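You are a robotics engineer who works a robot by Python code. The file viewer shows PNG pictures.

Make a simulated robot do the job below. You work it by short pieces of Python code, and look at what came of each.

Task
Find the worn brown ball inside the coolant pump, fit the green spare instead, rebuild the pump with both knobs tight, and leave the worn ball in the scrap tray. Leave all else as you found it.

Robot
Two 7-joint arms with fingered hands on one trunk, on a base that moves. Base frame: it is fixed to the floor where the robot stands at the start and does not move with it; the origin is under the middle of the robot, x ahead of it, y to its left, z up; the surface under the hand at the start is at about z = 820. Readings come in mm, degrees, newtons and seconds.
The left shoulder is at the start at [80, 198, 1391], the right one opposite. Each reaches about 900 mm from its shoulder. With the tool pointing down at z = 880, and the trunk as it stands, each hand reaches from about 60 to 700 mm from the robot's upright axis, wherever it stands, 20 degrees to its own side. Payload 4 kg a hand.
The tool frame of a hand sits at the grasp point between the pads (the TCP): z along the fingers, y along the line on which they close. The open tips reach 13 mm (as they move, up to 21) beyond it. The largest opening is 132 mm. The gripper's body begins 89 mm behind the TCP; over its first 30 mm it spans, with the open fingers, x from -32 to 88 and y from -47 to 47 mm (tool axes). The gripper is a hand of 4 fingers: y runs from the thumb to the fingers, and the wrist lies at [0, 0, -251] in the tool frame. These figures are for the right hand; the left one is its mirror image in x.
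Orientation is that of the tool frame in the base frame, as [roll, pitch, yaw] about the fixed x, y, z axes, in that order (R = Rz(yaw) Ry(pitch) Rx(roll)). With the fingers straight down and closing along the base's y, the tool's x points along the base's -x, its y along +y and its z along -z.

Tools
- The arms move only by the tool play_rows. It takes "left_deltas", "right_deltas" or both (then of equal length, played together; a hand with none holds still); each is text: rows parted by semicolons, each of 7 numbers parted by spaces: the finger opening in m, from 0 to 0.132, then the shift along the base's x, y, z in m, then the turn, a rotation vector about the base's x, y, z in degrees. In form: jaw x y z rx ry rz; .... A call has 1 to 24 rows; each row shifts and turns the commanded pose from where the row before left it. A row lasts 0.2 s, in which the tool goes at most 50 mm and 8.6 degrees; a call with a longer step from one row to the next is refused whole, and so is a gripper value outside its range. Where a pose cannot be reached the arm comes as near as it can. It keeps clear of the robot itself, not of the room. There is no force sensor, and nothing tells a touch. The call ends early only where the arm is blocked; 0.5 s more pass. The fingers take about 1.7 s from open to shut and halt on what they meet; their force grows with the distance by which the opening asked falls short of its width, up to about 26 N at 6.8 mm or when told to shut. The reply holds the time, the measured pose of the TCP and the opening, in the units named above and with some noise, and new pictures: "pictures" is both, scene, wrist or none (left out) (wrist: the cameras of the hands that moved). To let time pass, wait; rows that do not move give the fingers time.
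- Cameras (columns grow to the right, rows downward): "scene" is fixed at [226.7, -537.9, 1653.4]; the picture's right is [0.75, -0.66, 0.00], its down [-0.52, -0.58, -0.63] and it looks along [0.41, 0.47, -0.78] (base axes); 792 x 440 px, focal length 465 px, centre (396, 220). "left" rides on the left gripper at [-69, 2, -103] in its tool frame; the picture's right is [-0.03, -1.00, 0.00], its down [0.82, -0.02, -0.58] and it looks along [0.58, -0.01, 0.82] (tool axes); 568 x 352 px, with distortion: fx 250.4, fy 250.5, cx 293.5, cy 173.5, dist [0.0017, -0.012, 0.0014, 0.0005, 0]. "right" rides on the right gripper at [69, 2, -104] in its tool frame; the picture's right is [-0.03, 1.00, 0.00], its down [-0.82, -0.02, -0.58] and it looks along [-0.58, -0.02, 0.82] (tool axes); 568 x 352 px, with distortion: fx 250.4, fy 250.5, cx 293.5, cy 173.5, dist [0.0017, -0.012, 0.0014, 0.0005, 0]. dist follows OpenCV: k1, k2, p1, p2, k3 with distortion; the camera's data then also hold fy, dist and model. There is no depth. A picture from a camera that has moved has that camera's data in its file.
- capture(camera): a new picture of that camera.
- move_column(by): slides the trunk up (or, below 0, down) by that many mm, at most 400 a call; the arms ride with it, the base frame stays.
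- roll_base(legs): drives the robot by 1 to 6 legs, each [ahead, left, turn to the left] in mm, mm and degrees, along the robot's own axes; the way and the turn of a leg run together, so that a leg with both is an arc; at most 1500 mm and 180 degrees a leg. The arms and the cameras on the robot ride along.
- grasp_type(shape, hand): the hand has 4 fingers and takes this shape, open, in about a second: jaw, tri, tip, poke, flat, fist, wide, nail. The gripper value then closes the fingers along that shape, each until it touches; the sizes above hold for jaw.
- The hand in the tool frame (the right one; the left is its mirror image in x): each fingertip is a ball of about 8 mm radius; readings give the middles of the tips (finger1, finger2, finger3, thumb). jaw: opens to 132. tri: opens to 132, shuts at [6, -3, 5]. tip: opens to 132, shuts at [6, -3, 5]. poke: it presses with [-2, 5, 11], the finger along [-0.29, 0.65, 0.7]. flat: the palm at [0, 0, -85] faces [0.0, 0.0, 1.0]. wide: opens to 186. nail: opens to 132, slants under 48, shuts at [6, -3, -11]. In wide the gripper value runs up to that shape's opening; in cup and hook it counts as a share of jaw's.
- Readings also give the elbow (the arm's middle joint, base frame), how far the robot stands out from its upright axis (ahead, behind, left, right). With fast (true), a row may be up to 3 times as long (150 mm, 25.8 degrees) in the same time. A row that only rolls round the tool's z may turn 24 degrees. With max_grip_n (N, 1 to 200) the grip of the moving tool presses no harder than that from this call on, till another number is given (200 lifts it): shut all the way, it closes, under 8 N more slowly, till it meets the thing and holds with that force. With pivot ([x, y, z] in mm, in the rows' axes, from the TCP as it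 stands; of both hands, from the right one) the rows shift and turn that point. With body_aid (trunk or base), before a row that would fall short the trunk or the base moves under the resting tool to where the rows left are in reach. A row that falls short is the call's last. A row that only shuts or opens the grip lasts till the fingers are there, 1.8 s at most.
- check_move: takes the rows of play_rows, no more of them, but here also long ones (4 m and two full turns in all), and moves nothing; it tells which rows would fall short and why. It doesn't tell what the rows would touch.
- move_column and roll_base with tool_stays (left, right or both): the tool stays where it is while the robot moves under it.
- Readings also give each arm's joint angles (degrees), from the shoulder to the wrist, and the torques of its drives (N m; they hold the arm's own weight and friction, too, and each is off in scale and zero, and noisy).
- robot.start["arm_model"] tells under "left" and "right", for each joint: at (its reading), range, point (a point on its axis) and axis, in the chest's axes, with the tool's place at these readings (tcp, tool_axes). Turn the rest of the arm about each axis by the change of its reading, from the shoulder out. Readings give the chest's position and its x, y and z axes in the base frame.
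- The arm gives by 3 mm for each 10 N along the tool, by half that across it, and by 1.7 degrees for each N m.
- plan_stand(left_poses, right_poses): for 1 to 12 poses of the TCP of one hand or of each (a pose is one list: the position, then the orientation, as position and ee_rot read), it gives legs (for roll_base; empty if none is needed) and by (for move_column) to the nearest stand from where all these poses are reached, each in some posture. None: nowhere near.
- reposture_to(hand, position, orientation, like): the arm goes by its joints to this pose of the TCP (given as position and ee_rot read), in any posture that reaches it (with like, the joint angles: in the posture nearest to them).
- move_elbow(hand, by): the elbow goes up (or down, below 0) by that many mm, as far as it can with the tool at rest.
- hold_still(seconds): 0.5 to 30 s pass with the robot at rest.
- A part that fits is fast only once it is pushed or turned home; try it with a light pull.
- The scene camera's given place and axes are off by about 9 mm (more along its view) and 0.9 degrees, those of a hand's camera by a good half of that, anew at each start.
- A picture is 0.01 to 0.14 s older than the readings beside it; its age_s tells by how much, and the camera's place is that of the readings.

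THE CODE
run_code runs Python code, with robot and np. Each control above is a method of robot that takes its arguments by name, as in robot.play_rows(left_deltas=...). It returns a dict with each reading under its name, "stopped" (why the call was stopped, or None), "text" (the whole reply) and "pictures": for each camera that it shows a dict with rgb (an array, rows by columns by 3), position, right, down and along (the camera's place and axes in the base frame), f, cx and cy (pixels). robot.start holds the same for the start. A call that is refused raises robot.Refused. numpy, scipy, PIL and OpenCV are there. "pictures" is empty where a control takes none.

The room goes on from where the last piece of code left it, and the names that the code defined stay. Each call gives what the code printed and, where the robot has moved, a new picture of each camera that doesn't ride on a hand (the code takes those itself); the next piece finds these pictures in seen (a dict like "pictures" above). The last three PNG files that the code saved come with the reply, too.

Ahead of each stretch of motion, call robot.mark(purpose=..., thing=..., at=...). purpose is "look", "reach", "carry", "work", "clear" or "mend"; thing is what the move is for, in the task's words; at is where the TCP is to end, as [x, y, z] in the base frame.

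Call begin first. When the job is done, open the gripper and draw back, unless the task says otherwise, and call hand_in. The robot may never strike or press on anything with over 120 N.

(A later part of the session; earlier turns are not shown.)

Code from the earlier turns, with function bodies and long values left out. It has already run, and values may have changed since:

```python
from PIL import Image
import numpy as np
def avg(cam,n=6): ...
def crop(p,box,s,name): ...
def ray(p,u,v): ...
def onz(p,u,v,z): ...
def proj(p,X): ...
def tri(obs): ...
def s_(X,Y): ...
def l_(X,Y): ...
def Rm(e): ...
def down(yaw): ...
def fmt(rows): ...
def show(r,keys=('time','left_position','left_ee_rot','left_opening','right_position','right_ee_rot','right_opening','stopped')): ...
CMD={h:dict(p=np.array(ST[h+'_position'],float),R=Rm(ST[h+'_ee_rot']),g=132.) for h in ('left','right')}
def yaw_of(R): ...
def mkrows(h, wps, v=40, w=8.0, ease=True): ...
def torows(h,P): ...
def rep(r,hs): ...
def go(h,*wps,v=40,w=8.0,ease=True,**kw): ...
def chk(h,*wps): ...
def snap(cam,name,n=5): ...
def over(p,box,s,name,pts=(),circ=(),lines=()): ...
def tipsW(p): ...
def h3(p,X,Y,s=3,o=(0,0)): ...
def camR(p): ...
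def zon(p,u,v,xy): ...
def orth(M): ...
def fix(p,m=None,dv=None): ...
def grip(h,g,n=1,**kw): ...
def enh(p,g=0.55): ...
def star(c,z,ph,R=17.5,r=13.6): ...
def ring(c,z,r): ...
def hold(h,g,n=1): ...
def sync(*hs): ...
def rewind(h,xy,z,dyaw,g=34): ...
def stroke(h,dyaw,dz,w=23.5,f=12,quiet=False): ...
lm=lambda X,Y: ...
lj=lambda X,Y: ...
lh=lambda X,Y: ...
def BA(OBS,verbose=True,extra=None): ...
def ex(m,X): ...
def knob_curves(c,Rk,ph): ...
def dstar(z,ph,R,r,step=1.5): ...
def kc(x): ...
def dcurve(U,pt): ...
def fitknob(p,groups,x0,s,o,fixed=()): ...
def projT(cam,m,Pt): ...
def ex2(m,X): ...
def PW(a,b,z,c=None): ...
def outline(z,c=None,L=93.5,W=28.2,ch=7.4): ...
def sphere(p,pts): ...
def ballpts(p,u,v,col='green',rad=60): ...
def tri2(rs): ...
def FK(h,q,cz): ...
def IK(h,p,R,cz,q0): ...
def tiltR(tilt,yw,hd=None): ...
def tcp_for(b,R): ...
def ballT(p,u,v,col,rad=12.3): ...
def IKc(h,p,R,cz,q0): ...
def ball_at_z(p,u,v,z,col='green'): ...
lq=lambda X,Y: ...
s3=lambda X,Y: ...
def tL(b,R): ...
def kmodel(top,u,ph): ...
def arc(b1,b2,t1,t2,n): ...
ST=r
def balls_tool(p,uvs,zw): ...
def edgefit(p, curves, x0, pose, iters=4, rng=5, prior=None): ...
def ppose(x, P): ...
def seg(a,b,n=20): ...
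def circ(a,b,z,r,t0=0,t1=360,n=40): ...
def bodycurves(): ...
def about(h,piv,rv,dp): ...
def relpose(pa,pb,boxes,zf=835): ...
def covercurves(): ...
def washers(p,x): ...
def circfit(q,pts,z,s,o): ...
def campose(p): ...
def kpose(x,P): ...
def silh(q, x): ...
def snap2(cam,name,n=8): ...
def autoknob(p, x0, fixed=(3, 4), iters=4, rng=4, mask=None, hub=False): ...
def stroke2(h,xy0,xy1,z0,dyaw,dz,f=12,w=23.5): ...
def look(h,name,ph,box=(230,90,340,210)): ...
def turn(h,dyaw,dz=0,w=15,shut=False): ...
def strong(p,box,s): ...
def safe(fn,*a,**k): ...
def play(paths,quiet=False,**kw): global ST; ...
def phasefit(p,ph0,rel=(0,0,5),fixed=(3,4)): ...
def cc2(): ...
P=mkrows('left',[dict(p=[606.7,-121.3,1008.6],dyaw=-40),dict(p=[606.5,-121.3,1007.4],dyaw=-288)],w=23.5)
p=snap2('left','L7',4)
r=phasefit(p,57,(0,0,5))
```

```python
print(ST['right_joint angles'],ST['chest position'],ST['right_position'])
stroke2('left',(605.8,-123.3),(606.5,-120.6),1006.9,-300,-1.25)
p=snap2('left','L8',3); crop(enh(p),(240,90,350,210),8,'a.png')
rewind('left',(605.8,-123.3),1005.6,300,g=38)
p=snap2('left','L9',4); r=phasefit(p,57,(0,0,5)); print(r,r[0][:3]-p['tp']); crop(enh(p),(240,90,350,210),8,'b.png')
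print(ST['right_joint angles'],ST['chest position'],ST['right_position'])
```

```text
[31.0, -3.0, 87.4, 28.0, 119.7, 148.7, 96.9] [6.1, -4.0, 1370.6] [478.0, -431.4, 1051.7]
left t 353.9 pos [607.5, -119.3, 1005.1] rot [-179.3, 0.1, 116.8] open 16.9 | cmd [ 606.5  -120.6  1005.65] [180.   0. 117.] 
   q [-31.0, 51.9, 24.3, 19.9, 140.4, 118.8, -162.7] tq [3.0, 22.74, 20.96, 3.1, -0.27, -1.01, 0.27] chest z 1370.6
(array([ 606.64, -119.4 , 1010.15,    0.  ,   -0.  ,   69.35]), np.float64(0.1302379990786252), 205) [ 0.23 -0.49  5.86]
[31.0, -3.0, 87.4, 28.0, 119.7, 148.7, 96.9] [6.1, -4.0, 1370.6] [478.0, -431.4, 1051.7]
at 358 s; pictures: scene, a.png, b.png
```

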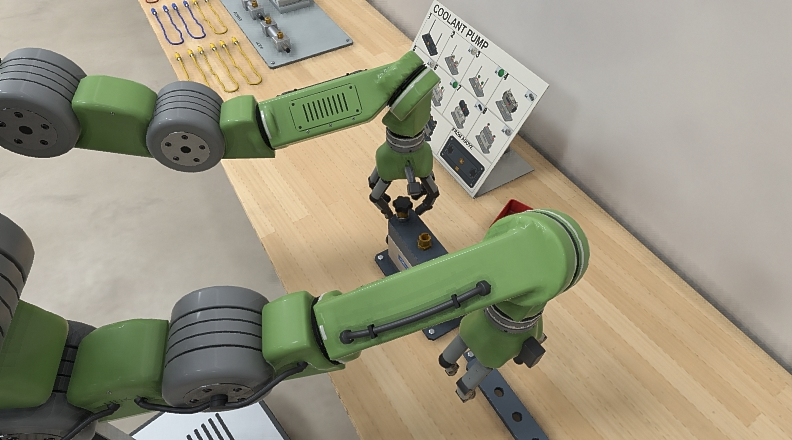

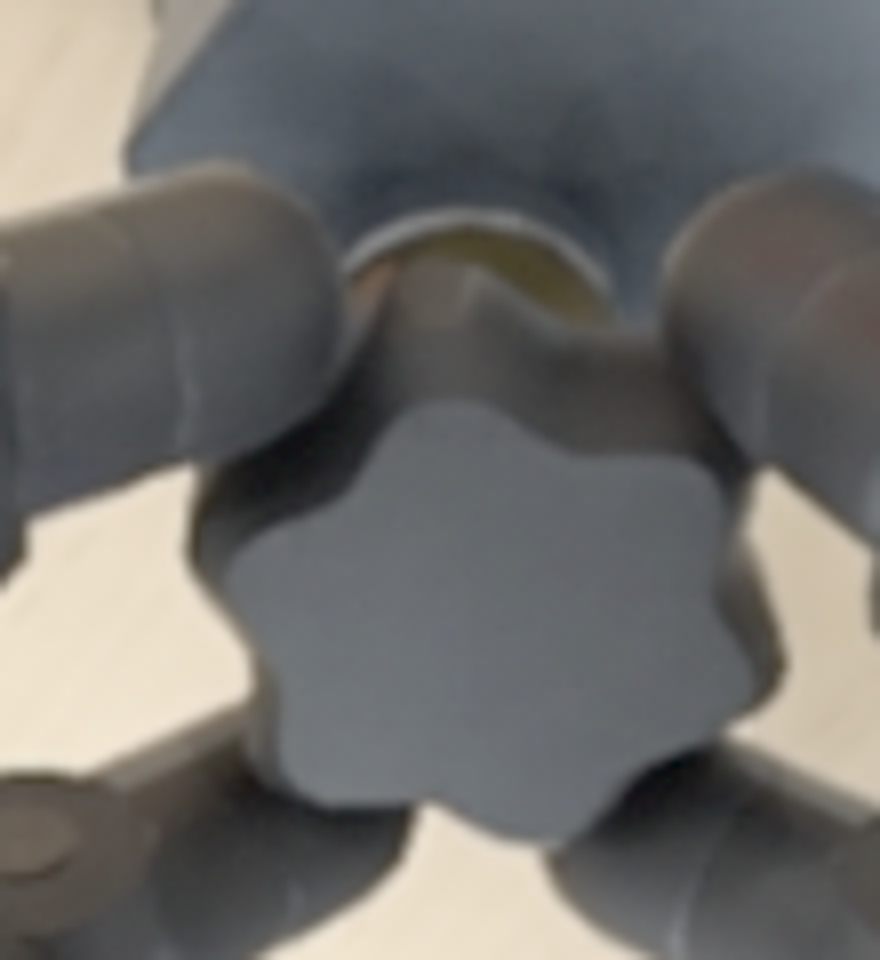

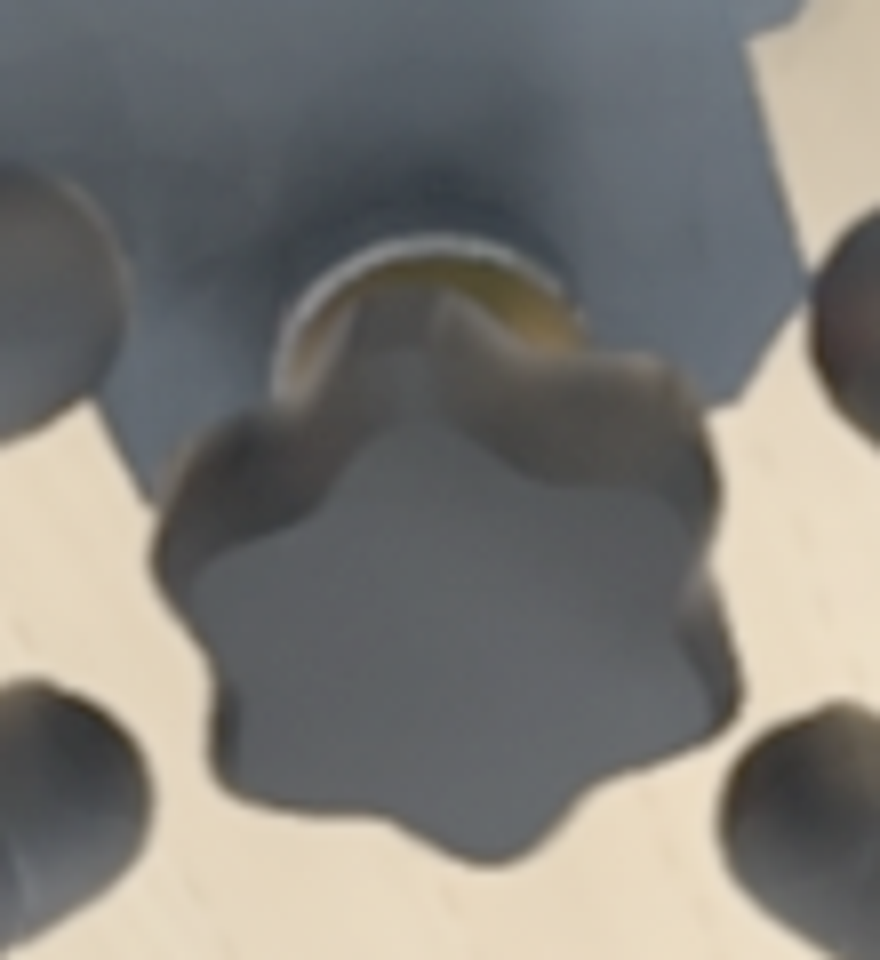

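```python
go('left',dict(p=[606.0,-123.2,1005.9],dyaw=12,g=30),w=12,quiet=True)
stroke2('left',(606.0,-123.2),(606.3,-122.0),1005.9,-155,-0.65,f=14,w=20)
p=snap2('left','L10',3); crop(enh(p),(240,90,350,210),8,'a.png')
```

```text
left t 361.2 pos [605.5, -123.4, 1004.4] rot [-179.9, 0.0, -86.3] open 16.5 | cmd [ 606.3  -122.   1005.25] [180.   0. -86.] 
   q [-31.5, 53.7, 11.4, 36.5, 135.3, 126.4, -9.6] tq [5.43, 19.07, 18.35, 2.22, -1.53, -0.74, 0.2] chest z 1369.8
at 361 s; pictures: scene, a.png
```

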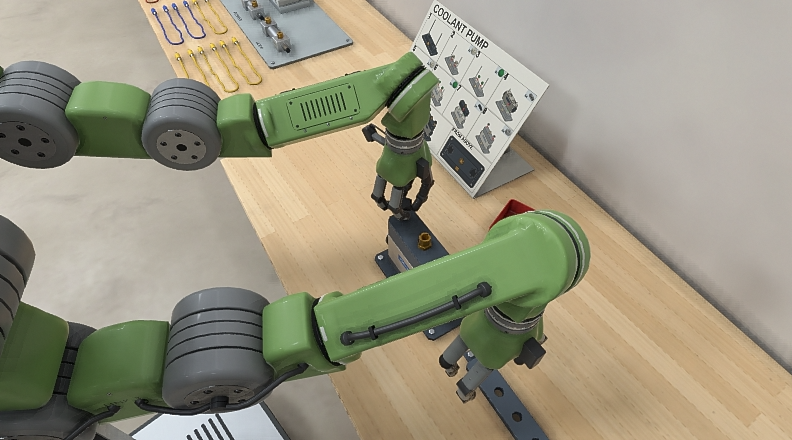

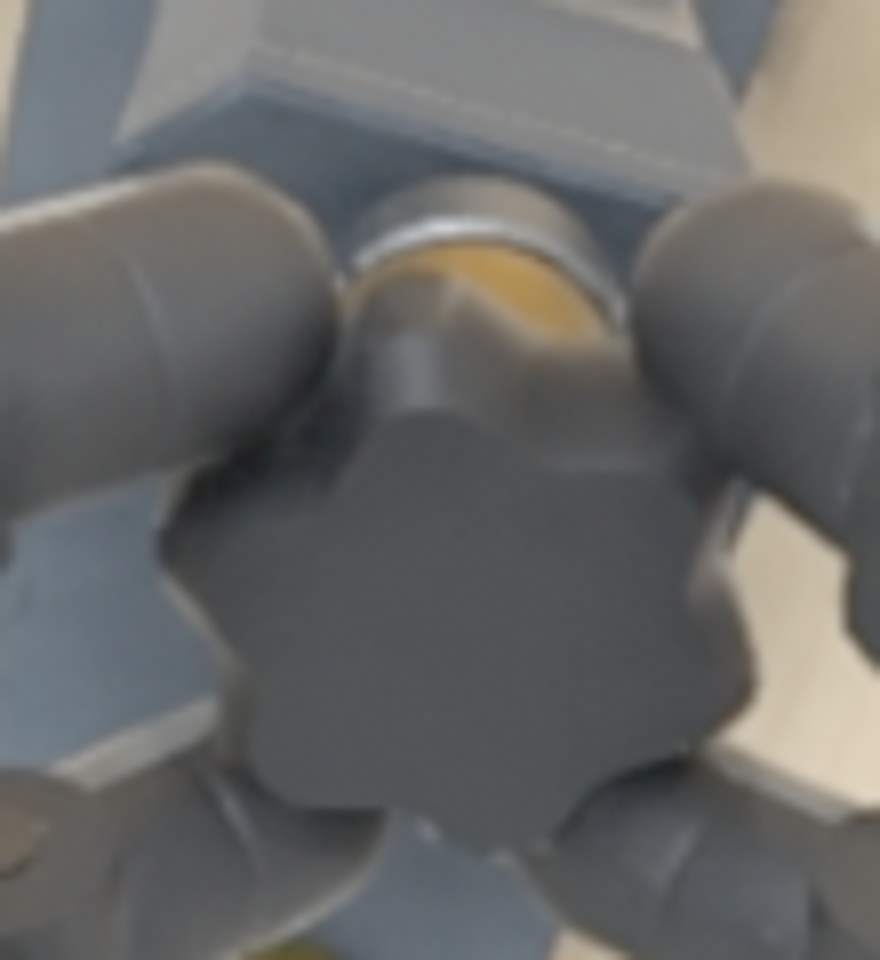

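```python
def turn2(h,dyaw,dp=(0,0,0),w=12,f=14):
    P=[(a,b,0) for a,b,_ in mkrows(h,[dict(p=CMD[h]['p']+np.array(dp),dyaw=dyaw)],w=w)]
    return play({h:P},max_grip_n=f)
turn2('left',-45,(0.2,1.3,-0.2))
p=snap2('left','L11',3); crop(enh(p),(240,90,350,210),8,'a.png')
```

```text
left t 362.6 pos [604.4, -122.3, 1004.4] rot [-179.9, -0.2, -130.9] open 16.5 | cmd [ 606.5  -120.7  1005.05] [ 180.    0. -131.] 
   q [-31.4, 52.0, 16.5, 31.8, 136.8, 124.5, -53.2] tq [5.73, 19.33, 19.71, 2.26, -1.81, -1.78, 0.18] chest z 1369.8
at 363 s; pictures: scene, a.png
```

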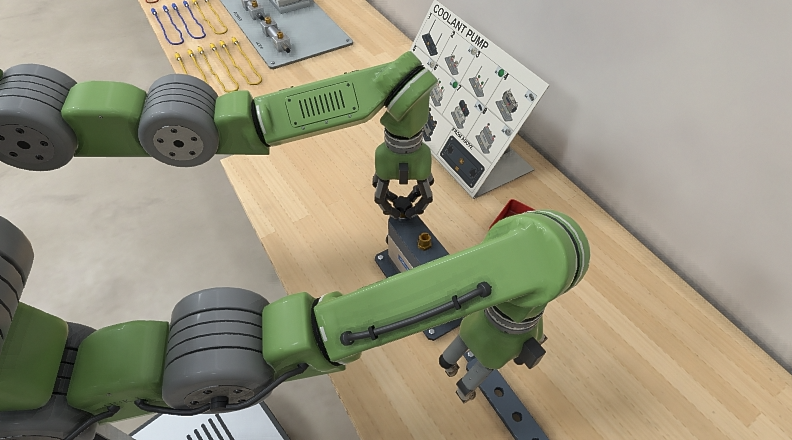

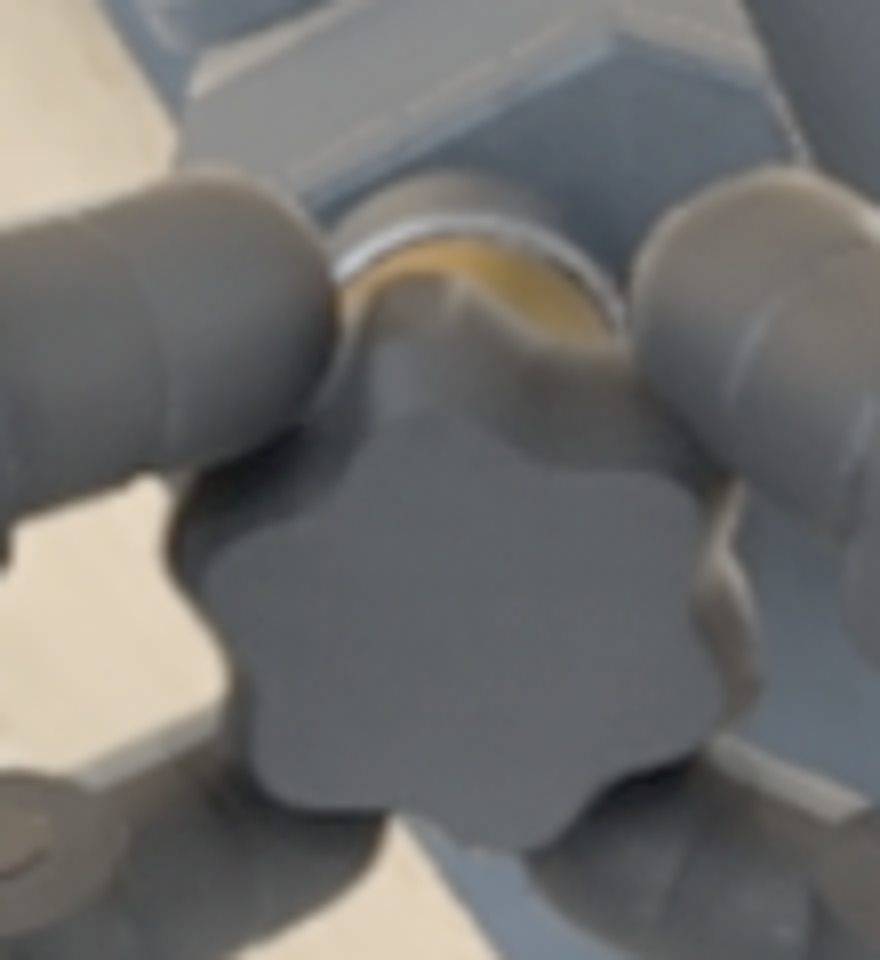

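```python
z=CMD['left']['p'][2]
P=[(a,b,0) for a,b,_ in mkrows('left',[dict(p=[604.8,-123.4,z-.2],dyaw=-45),dict(p=[605.2,-121.8,z-.45],dyaw=-63)],w=15)]
play({'left':P},max_grip_n=14)
p=snap2('left','L12',3); crop(enh(p),(240,90,350,210),8,'a.png')
```

```text
left t 364.8 pos [605.9, -119.7, 1004.1] rot [-179.4, 0.0, 121.0] open 15.6 | cmd [ 605.2 -121.8 1004.6] [-180.    0.  121.] 
   q [-31.2, 51.3, 27.3, 16.2, 141.5, 116.6, -157.0] tq [1.33, 19.17, 18.13, 1.68, 0.25, -0.24, 0.17] chest z 1371.5
at 365 s; pictures: scene, a.png
```

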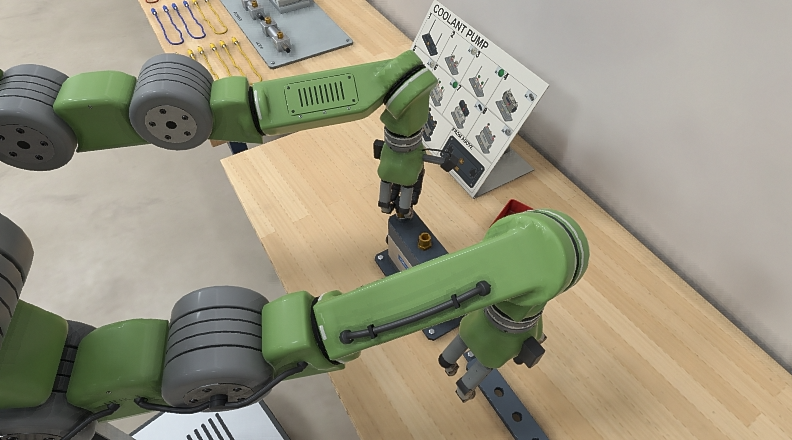

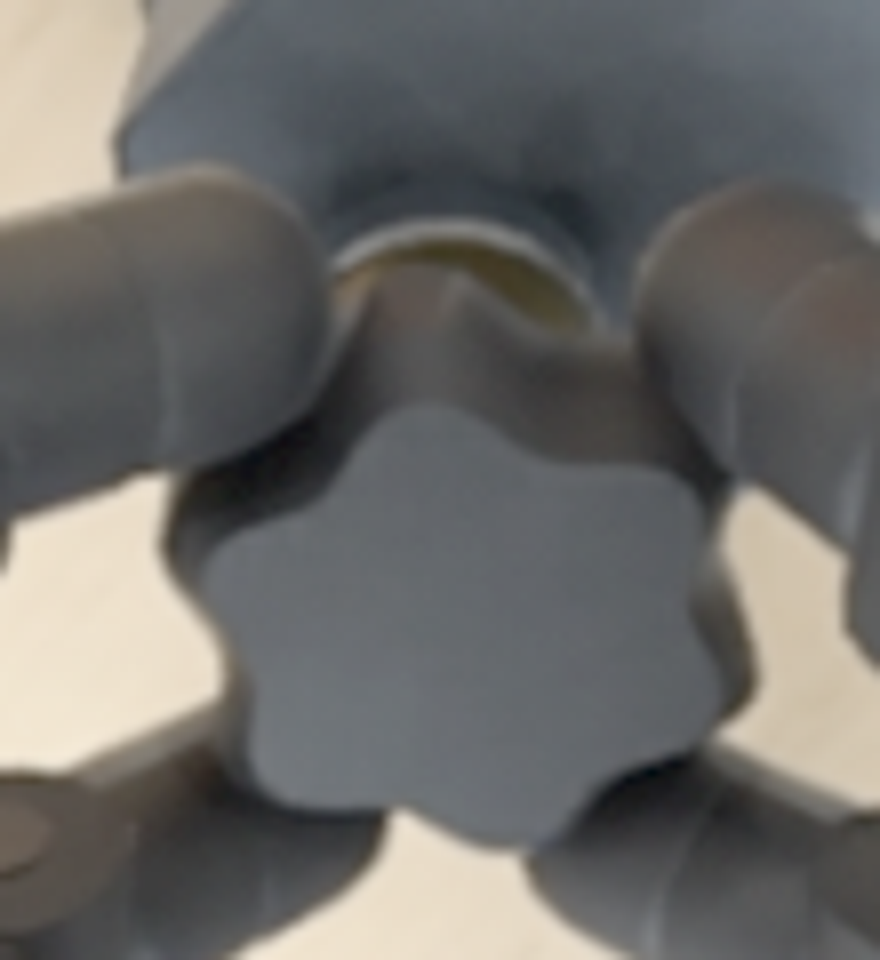

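```python
rewind('left',(605.9,-123.5),1004.9,312,g=38)
p=snap2('left','L13',3); r=phasefit(p,73,(0,0,5)); print(r,r[0][:3]-p['tp'])
def tile(p): return np.array(Image.fromarray(enh(p,0.45)['rgb']).crop((240,100,350,210)).resize((550,550),Image.BICUBIC))
ims=[tile(p)]
r=stroke2('left',(605.9,-123.5),(606.0,-123.3),1004.9,-70,-0.3,f=14,w=15)
ims.append(tile(snap2('left','L14',2)))
for i in range(2):
    if abs(r['left_joint torques'][6]-0.23)>0.15 or r['left_opening']<11: break
    r=turn2('left',-50,(0,0,-0.2),w=15); ims.append(tile(snap2('left','L15_%d'%i,2)))
while len(ims)<4: ims.append(ims[-1]*0)
Image.fromarray(np.vstack([np.hstack(ims[:2]),np.hstack(ims[2:])])).save('b.png')
```

```text
(array([ 606.1 , -120.75, 1010.09,    0.  ,    0.  ,   72.48]), np.float64(0.15504665379756896), 221) [-0.27  0.06  6.19]
left t 371.8 pos [607.8, -120.8, 1003.3] rot [-179.5, 0.0, 3.0] open 18.3 | cmd [ 606.  -123.3 1004.6] [180.   0.   3.] 
   q [-31.7, 57.6, 3.2, 41.0, 134.2, 127.4, 78.9] tq [1.42, 19.77, 19.11, 2.55, 0.23, 0.31, 0.16] chest z 1369.4
left t 373.3 pos [607.7, -123.2, 1003.5] rot [-179.5, 0.3, -47.1] open 17.8 | cmd [ 606.  -123.3 1004.4] [180.   0. -47.] 
   q [-31.7, 55.8, 7.9, 37.2, 135.1, 125.9, 29.9] tq [3.59, 19.12, 18.34, 1.93, -0.5, -0.55, 0.21] chest z 1369.5
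left t 374.9 pos [606.8, -124.1, 1002.7] rot [-179.7, 0.0, -97.2] open 17.9 | cmd [ 606.  -123.3 1004.2] [180.   0. -97.] 
   q [-31.6, 52.6, 14.3, 33.8, 136.4, 124.5, -19.2] tq [4.77, 20.6, 19.06, 2.37, -0.91, -0.95, 0.19] chest z 1369.5
at 375 s; pictures: scene, b.png
```

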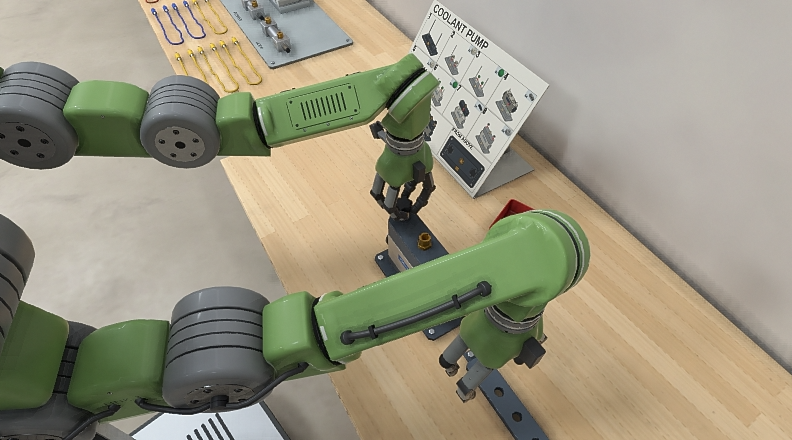

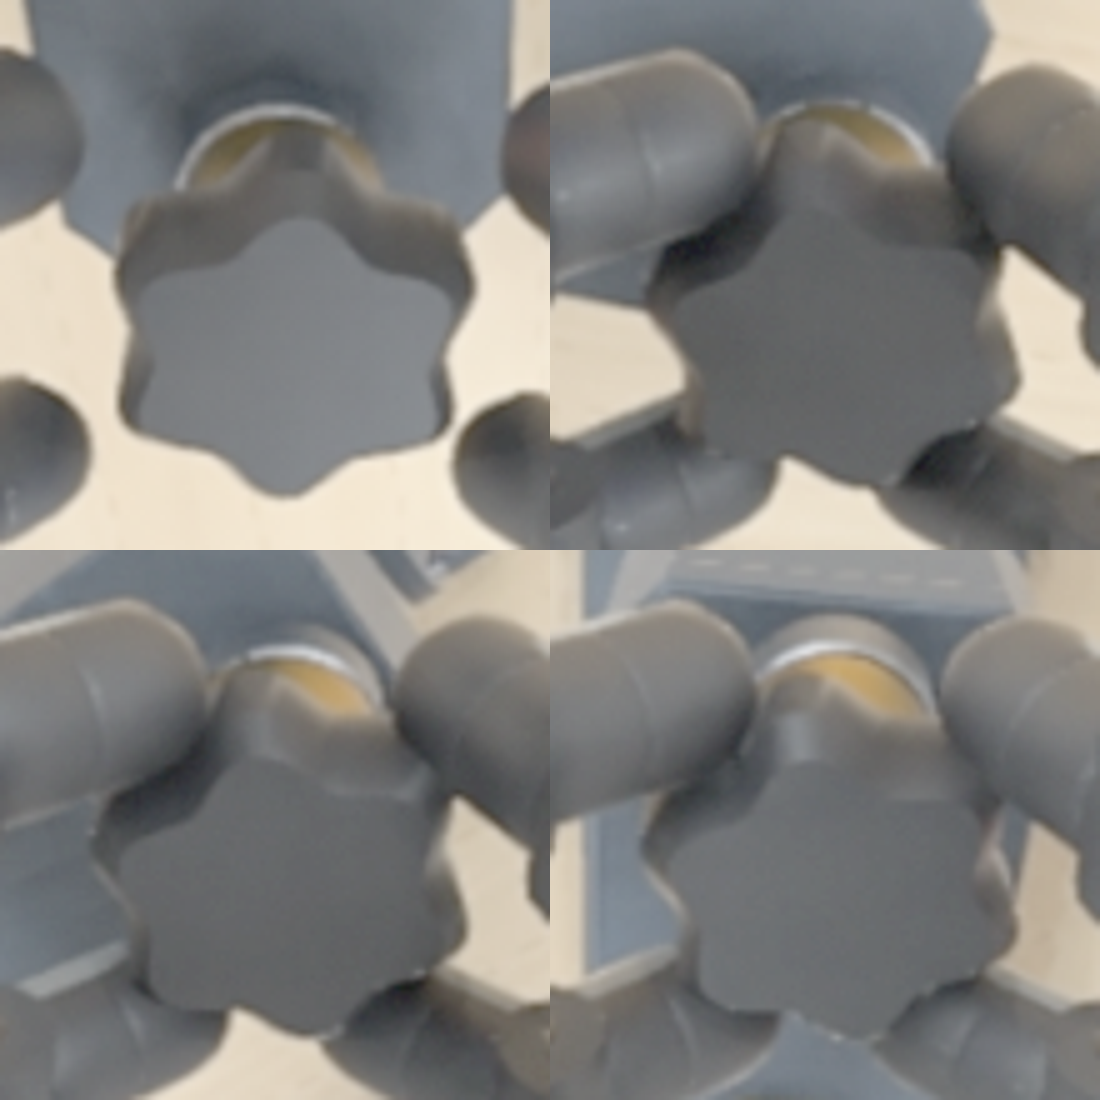

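```python
ims=[]
for d,dp in ((-48,(-0.6,-0.3,-.1)),(-48,(-0.4,0.7,-.1)),(-46,(0.4,1.2,-.1))):
    if abs(r['left_joint torques'][6]-0.23)>0.15 or r['left_opening']<11: break
    r=turn2('left',d,dp,w=15); ims.append(tile(snap2('left','L16_%d'%len(ims),2)))
while len(ims)<4: ims.append(ims[-1]*0)
Image.fromarray(np.vstack([np.hstack(ims[:2]),np.hstack(ims[2:])])).save('b.png')
```

```text
left t 376.2 pos [604.9, -123.6, 1004.4] rot [-179.8, -0.2, -145.1] open 18.0 | cmd [ 605.4 -123.6 1004.1] [ 180.    0. -145.] 
   q [-31.5, 52.1, 18.8, 27.5, 138.5, 121.7, -65.7] tq [3.95, 20.93, 18.92, 3.12, -0.72, -1.58, 0.16] chest z 1370.5
left t 377.7 pos [605.9, -118.8, 1001.2] rot [-179.3, 0.4, 166.8] open 3.9 | cmd [ 605.  -122.9 1004. ] [180.   0. 167.] 
   q [-31.2, 49.7, 25.3, 21.7, 140.4, 118.6, -112.3] tq [1.63, 23.26, 22.14, 4.07, 0.16, -1.12, 0.13] chest z 1369.6
at 378 s; pictures: scene, b.png
```

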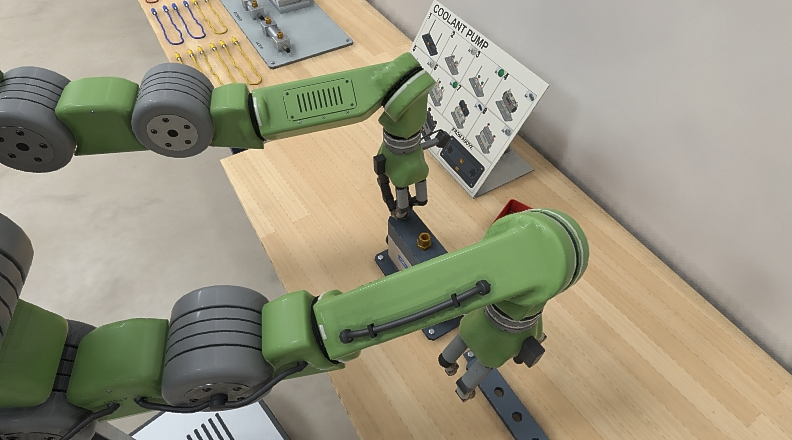

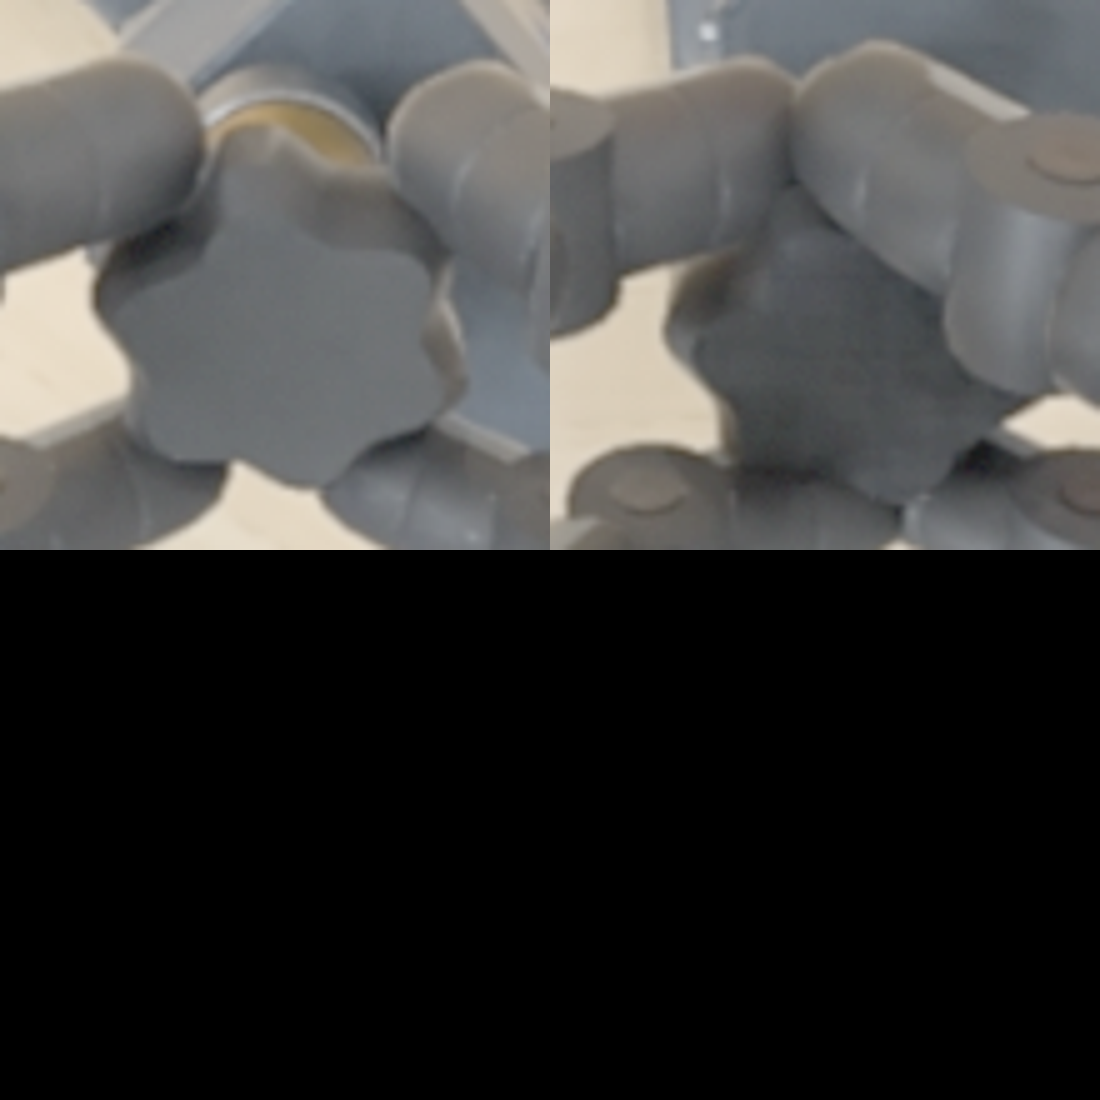

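```python
ims=[]
for d,dp in ((-25,(0.4,1.2,-1.8)),(-25,(0.3,0.3,-.1))):
    r=turn2('left',d,dp,w=8); ims.append(tile(snap2('left','L17_%d'%len(ims),2)))
    if abs(r['left_joint torques'][6]-0.23)>0.45: break
Image.fromarray(np.hstack(ims)).save('b.png')
```

```text
left t 379.3 pos [608.2, -117.2, 1001.8] rot [-179.7, 0.1, 142.2] open 0.2 | cmd [ 605.4 -121.7 1002.2] [-180.    0.  142.] 
   q [-31.1, 51.3, 26.4, 17.2, 141.5, 116.1, -135.7] tq [-0.31, 22.55, 20.93, 3.14, 1.06, -0.65, 0.23] chest z 1369.9
left t 380.7 pos [610.1, -118.8, 1001.0] rot [-179.9, 0.1, 117.4] open 0.2 | cmd [ 605.7 -121.4 1002.1] [-180.    0.  117.] 
   q [-31.1, 51.6, 28.7, 13.1, 142.5, 113.9, -159.3] tq [-0.51, 19.65, 18.05, 1.88, 1.35, 1.2, 0.13] chest z 1370.2
at 381 s; pictures: scene, b.png
```

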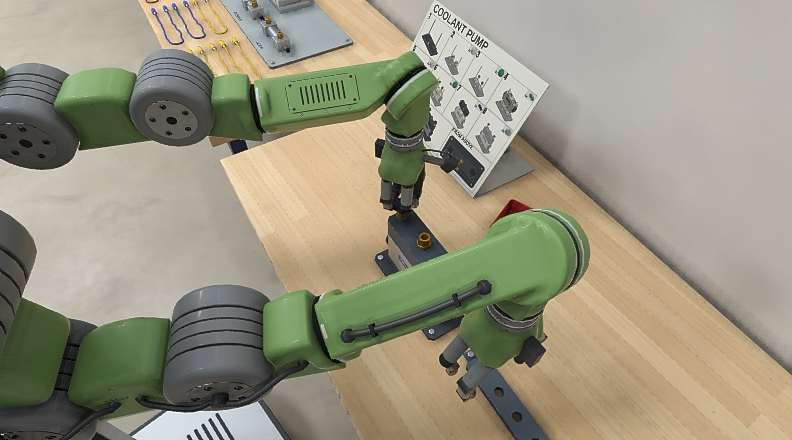

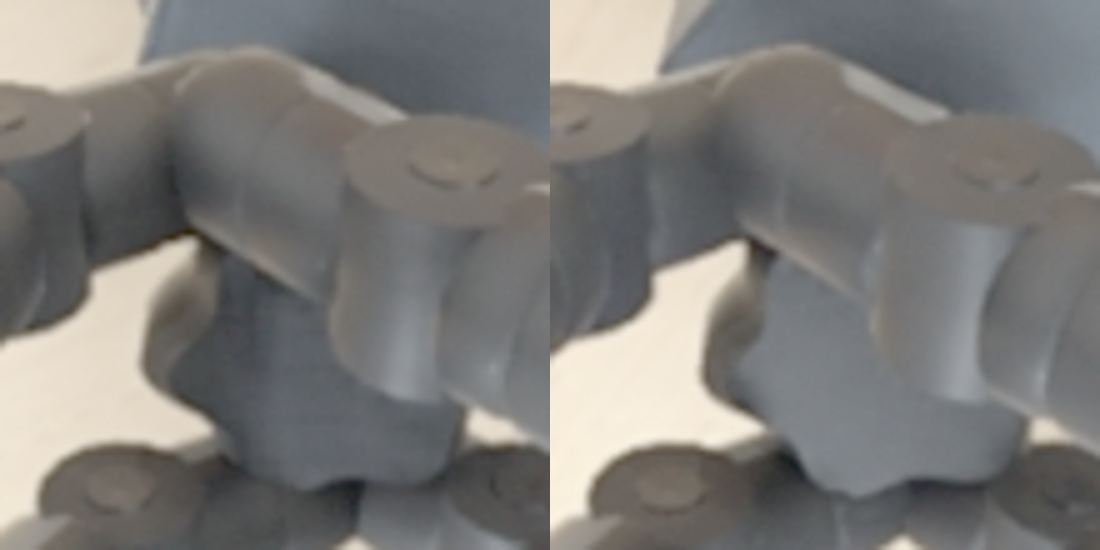

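```python
grip('left',42,quiet=True)
p=snap2('left','L18',3); r0=phasefit(p,150,(0,0,7)); r1=phasefit(p,120,(0,0,7)); print(r0,r1); crop(enh(p),(240,90,350,210),8,'a.png')
```

```text
(array([ 608.63, -119.42, 1009.91,   -0.  ,    0.  ,  154.88]), np.float64(0.18271932607333494), 181) (array([ 608.63, -119.42, 1009.91,   -0.  ,    0.  ,   94.88]), np.float64(0.18217917435714176), 181)
at 383 s; pictures: scene, a.png
```

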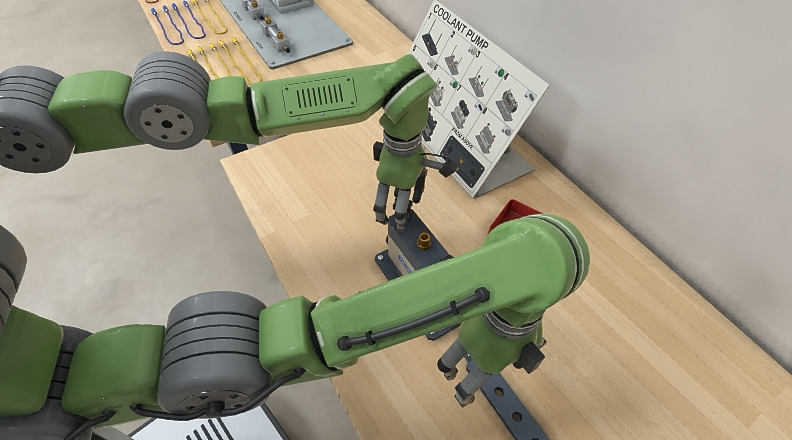

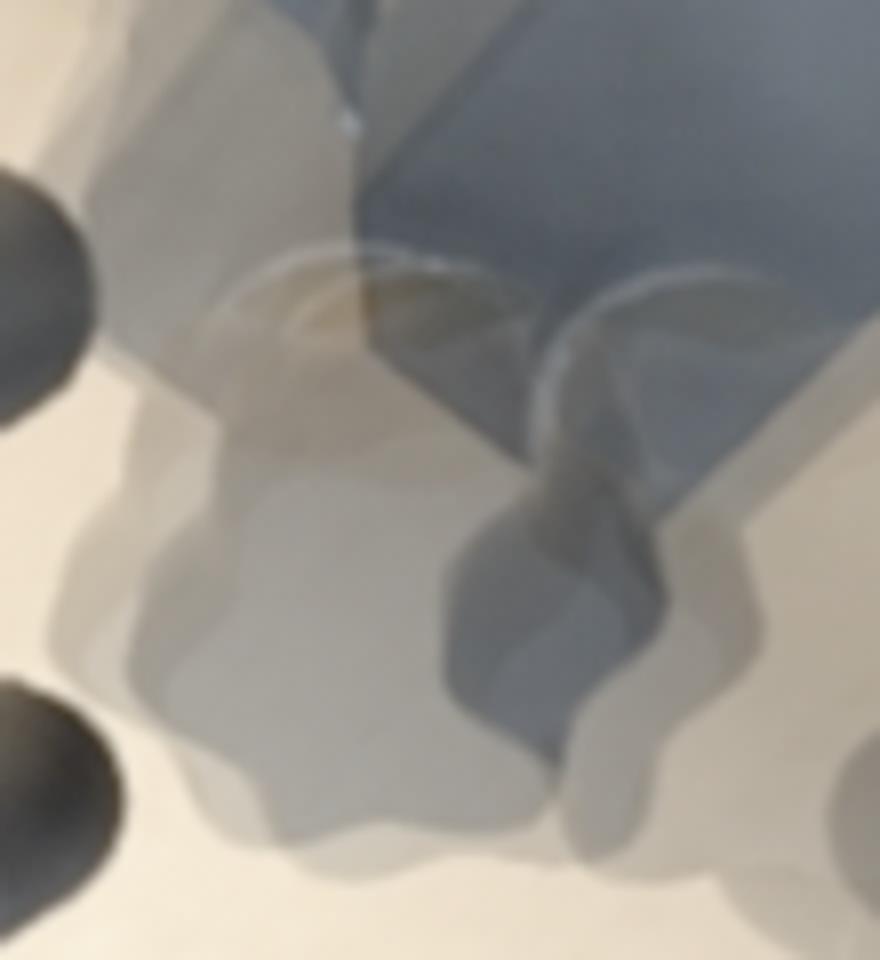

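```python
print(ST['text'])
L=[robot.capture(camera='left') for i in range(4)]
for r_ in L: print(r_.get('time'),r_['pictures']['left']['position'])
Image.fromarray(np.vstack([np.hstack([enh(r_['pictures']['left'])['rgb'] for r_ in L[:2]]),np.hstack([enh(r_['pictures']['left'])['rgb'] for r_ in L[2:]])])).save('a.png')
s=snap('scene','S8',1); crop(s,(0,0,792,440),2,'b.png'); print(L[-1]['text'])
```

```text
time: 382.4
left_position: [628.0, -109.3, 1002.8]
left_ee_rot: [178.5, 1.4, 117.8]
left_opening: 39.9
left_shape: jaw
left_fingertips: [[-18.1, 28.2, 4.8], [18.4, 28.7, 4.7], [17.8, -27.7, 3.2], [-21.9, -22.6, 2.7]]
left_joint angles: [-30.5, 49.8, 30.7, 14.3, 142.1, 113.0, -159.1]
left_joint torques: [-12.47, 12.51, 12.54, -2.78, 6.1, 10.37, -0.06]
left_elbow: [343.7, 44.4, 1272.6]
right_position: [482.0, -428.2, 1050.8]
right_ee_rot: [-179.2, -0.6, 81.8]
right_opening: 69.1
right_shape: tri
right_fingertips: [[18.3, 43.9, 5.0], [-17.8, 41.8, 5.4], [-18.6, -42.2, 5.3], [18.2, -43.4, 4.2]]
right_joint angles: [31.4, -4.1, 88.5, 28.3, 119.7, 148.9, 96.3]
right_joint torques: [0.17, 9.4, 10.15, 8.0, -0.03, 0.03, -0.08]
right_elbow: [216.9, -277.3, 1219.8]
left joints allow a turn about the tool's z of: [10.0, -340.0]
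trunk travel left (down, up): [-780.0, 60.0]
robot x, y, heading: [3.5, 1.8, 0.7]
stands out: [693.0, 275.0, 292.0, 485.0]
chest position: [16.9, 0.9, 1370.7]
chest axes: [[0.9999, 0.005, -0.0105], [-0.005, 1.0, -0.001], [0.0105, 0.0011, 0.9999]]
None [ 638.8 -181.7 1104.1]
None [ 638.8 -181.7 1104.1]
None [ 638.8 -181.7 1104.1]
None [ 638.8 -181.7 1104.1]
taken
at 383 s; pictures: a.png, b.png
```

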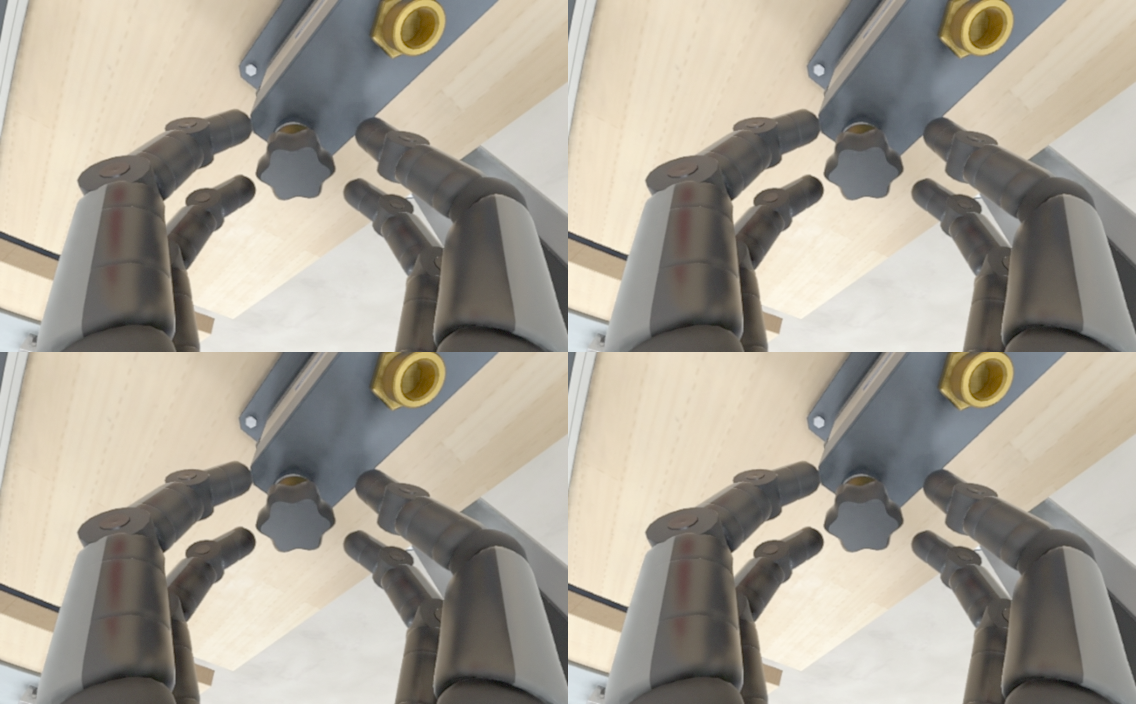

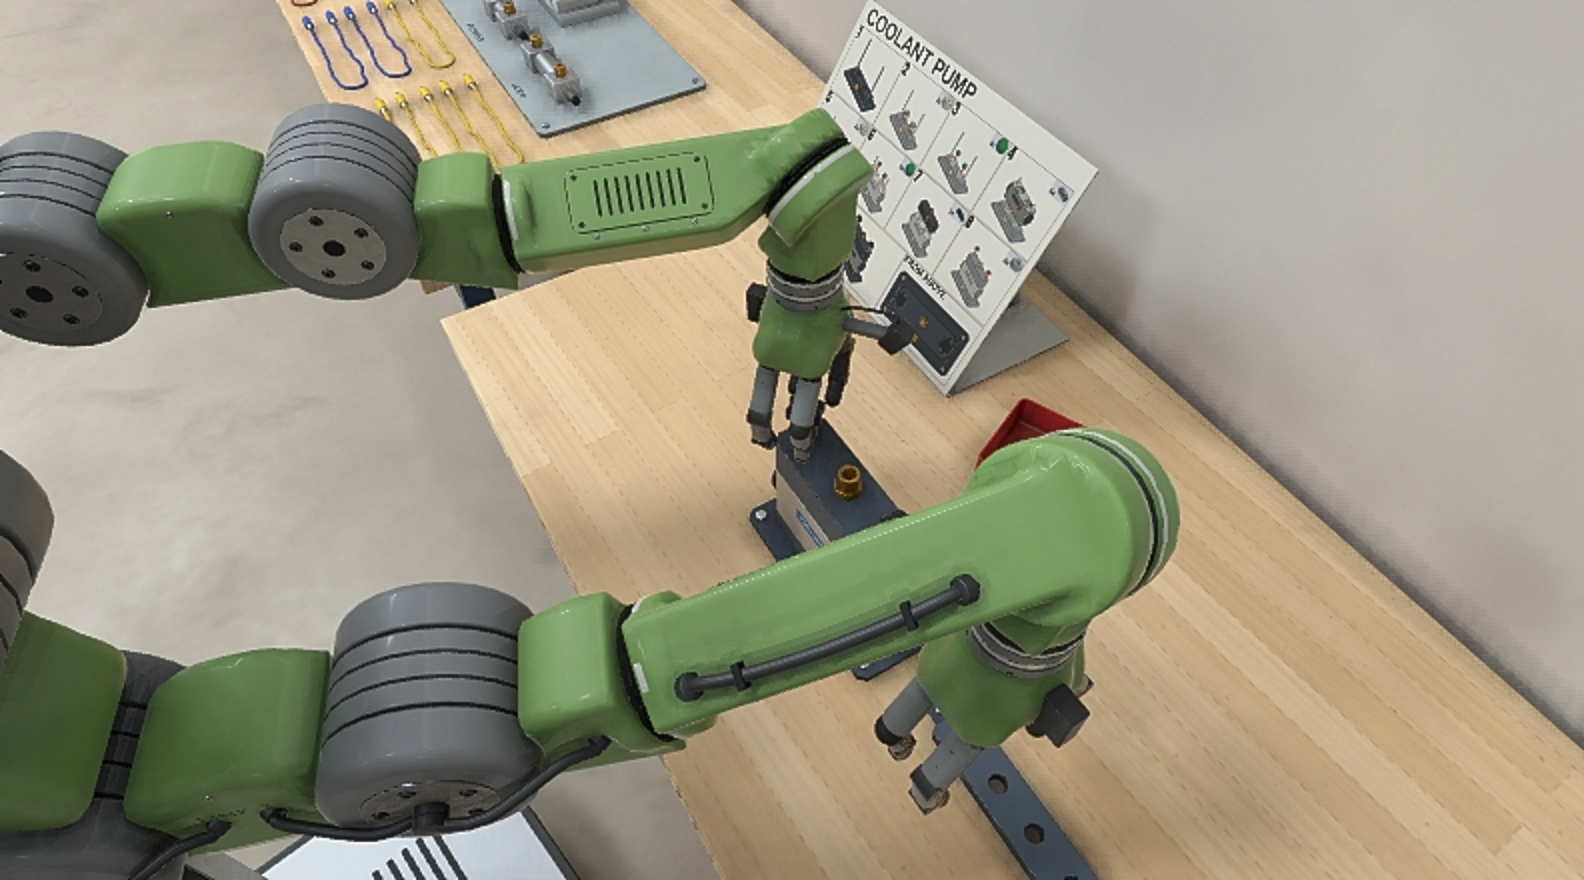

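```python
p=snap2('left','L19',4); r0=phasefit(p,155,(0,0,7)); print(r0,r0[0][:3]-p['tp'],p['tp'])
ph=r0[0][5]%60; y0=ph-60 if ph>20 else ph
print(ph,y0)
KLc=np.array([605.9,-123.3])
def arc(K,y0,y1,z0,z1,g,w=8,off=18):
    n=int(np.ceil(abs(y1-y0)/w)); out=[]
    for t in np.linspace(0,1,n+1)[1:]:
        y=y0+t*(y1-y0); out.append((np.array([*(K+off*np.array([np.cos(np.radians(y)),np.sin(np.radians(y))])),z0+t*(z1-z0)]),down(y),g))
    return out
robot.mark(purpose="work",thing="left knob",at=[*(KLc+18*np.array([np.cos(np.radians(y0)),np.sin(np.radians(y0))])),1005.5])
tot=(y0-117)%360; print(tot)
P=[(a,b,52) for a,b,_ in mkrows('left',[dict(p=[*KLc,1005.5],dyaw=tot-24,g=52)],w=23.5)]
for k,o_ in ((1,6),(2,13),(3,18)):
    y=y0-24+8*k; P.append((np.array([*(KLc+o_*np.array([np.cos(np.radians(y)),np.sin(np.radians(y))])),1005.5]),down(y),52))
play({'left':P})
p=snap2('left','L20',4); r=phasefit(p,y0,np.array([*KLc,1009.5])-p['tp']); print(r, p['tR'].inv().apply(r[0][:3]-p['tp']))
over(enh(fix(p)),(220,50,370,200),7,'a.png',lines=kc(r[0])[:2])
```

```text
(array([ 605.87, -121.25, 1008.99,    0.  ,    0.  ,  154.62]), np.float64(0.14950961177647415), 234) [1.16 0.24 8.48] [ 604.72 -121.49 1000.5 ]
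34.6248066844594 -25.3751933155406
217.6248066844594
left t 386.6 pos [622.4, -129.5, 1006.4] rot [-179.9, 0.2, -25.2] open 52.4 | cmd [ 622.16 -131.01 1005.5 ] [180.     0.   -25.38] 
   q [-31.5, 67.0, -2.3, 31.0, 140.2, 117.7, 56.2] tq [2.17, 20.84, 19.43, 2.93, -0.19, -0.4, 0.22] chest z 1369.5
(array([ 606.63, -121.58, 1009.4 ,    0.  ,    0.  ,  -25.61]), np.float64(0.29736062734982005), 239) [-18.55  -0.24  -3.09]
at 387 s; pictures: scene, a.png
```

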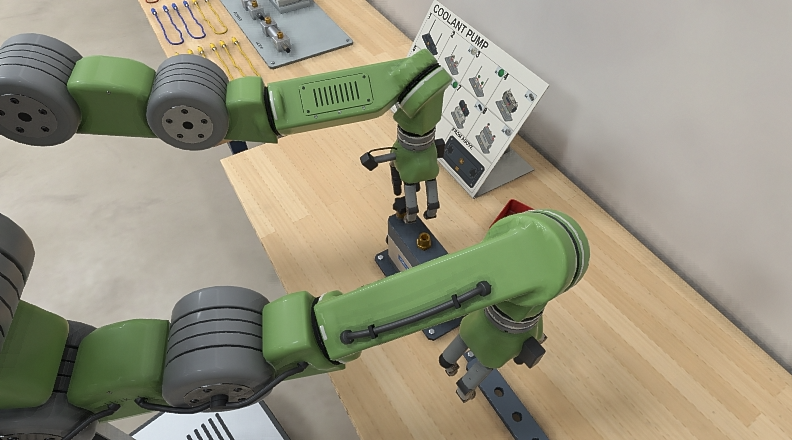

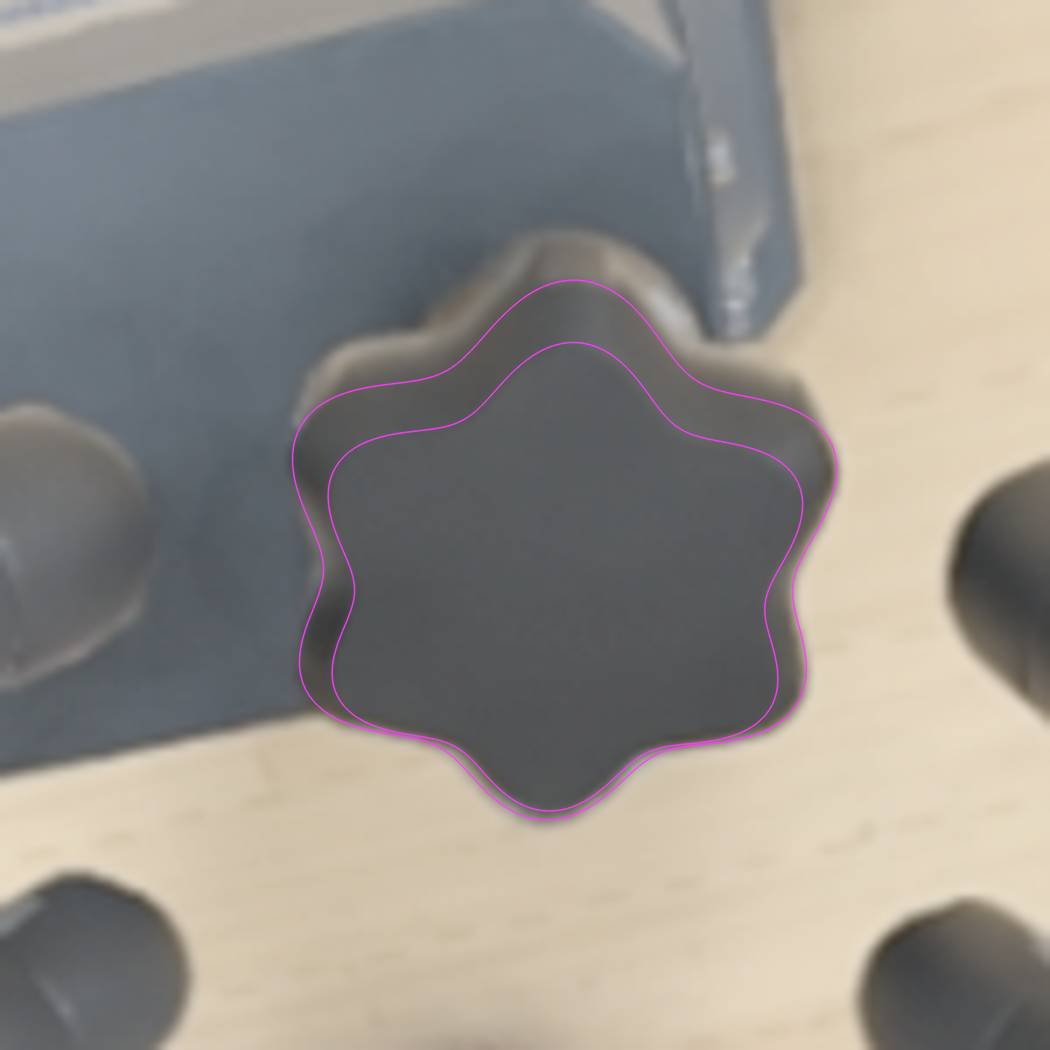

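```python
KLc=np.array([605.6,-123.0]); yw=y0
c=np.array([*(KLc+18*np.array([np.cos(np.radians(yw)),np.sin(np.radians(yw))])),1005.0])
P=[(c,down(yw),52),(c,down(yw),0),(c,down(yw),0)]+arc(KLc,yw,yw-52,1005,1004.8,0,w=7.5); yw-=52
r=play({'left':P},max_grip_n=22)
p=snap2('left','L21',3); crop(enh(p),(220,50,370,200),7,'a.png'); print(r['left_fingertips'])
```

```text
left t 389.8 pos [610.0, -138.0, 1003.6] rot [-179.7, -0.1, -77.0] open 21.8 | cmd [ 609.53 -140.56 1004.8 ] [180.     0.   -77.38] 
   q [-32.8, 59.3, 6.8, 32.0, 138.5, 120.7, 4.2] tq [1.93, 22.7, 20.74, 3.42, 0.12, -0.39, 0.0] chest z 1369.5
[[-17.9, 23.4, 4.9], [17.7, 5.6, 2.8], [18.5, -4.9, 4.6], [-18.7, -24.2, 5.0]]
at 390 s; pictures: scene, a.png
```

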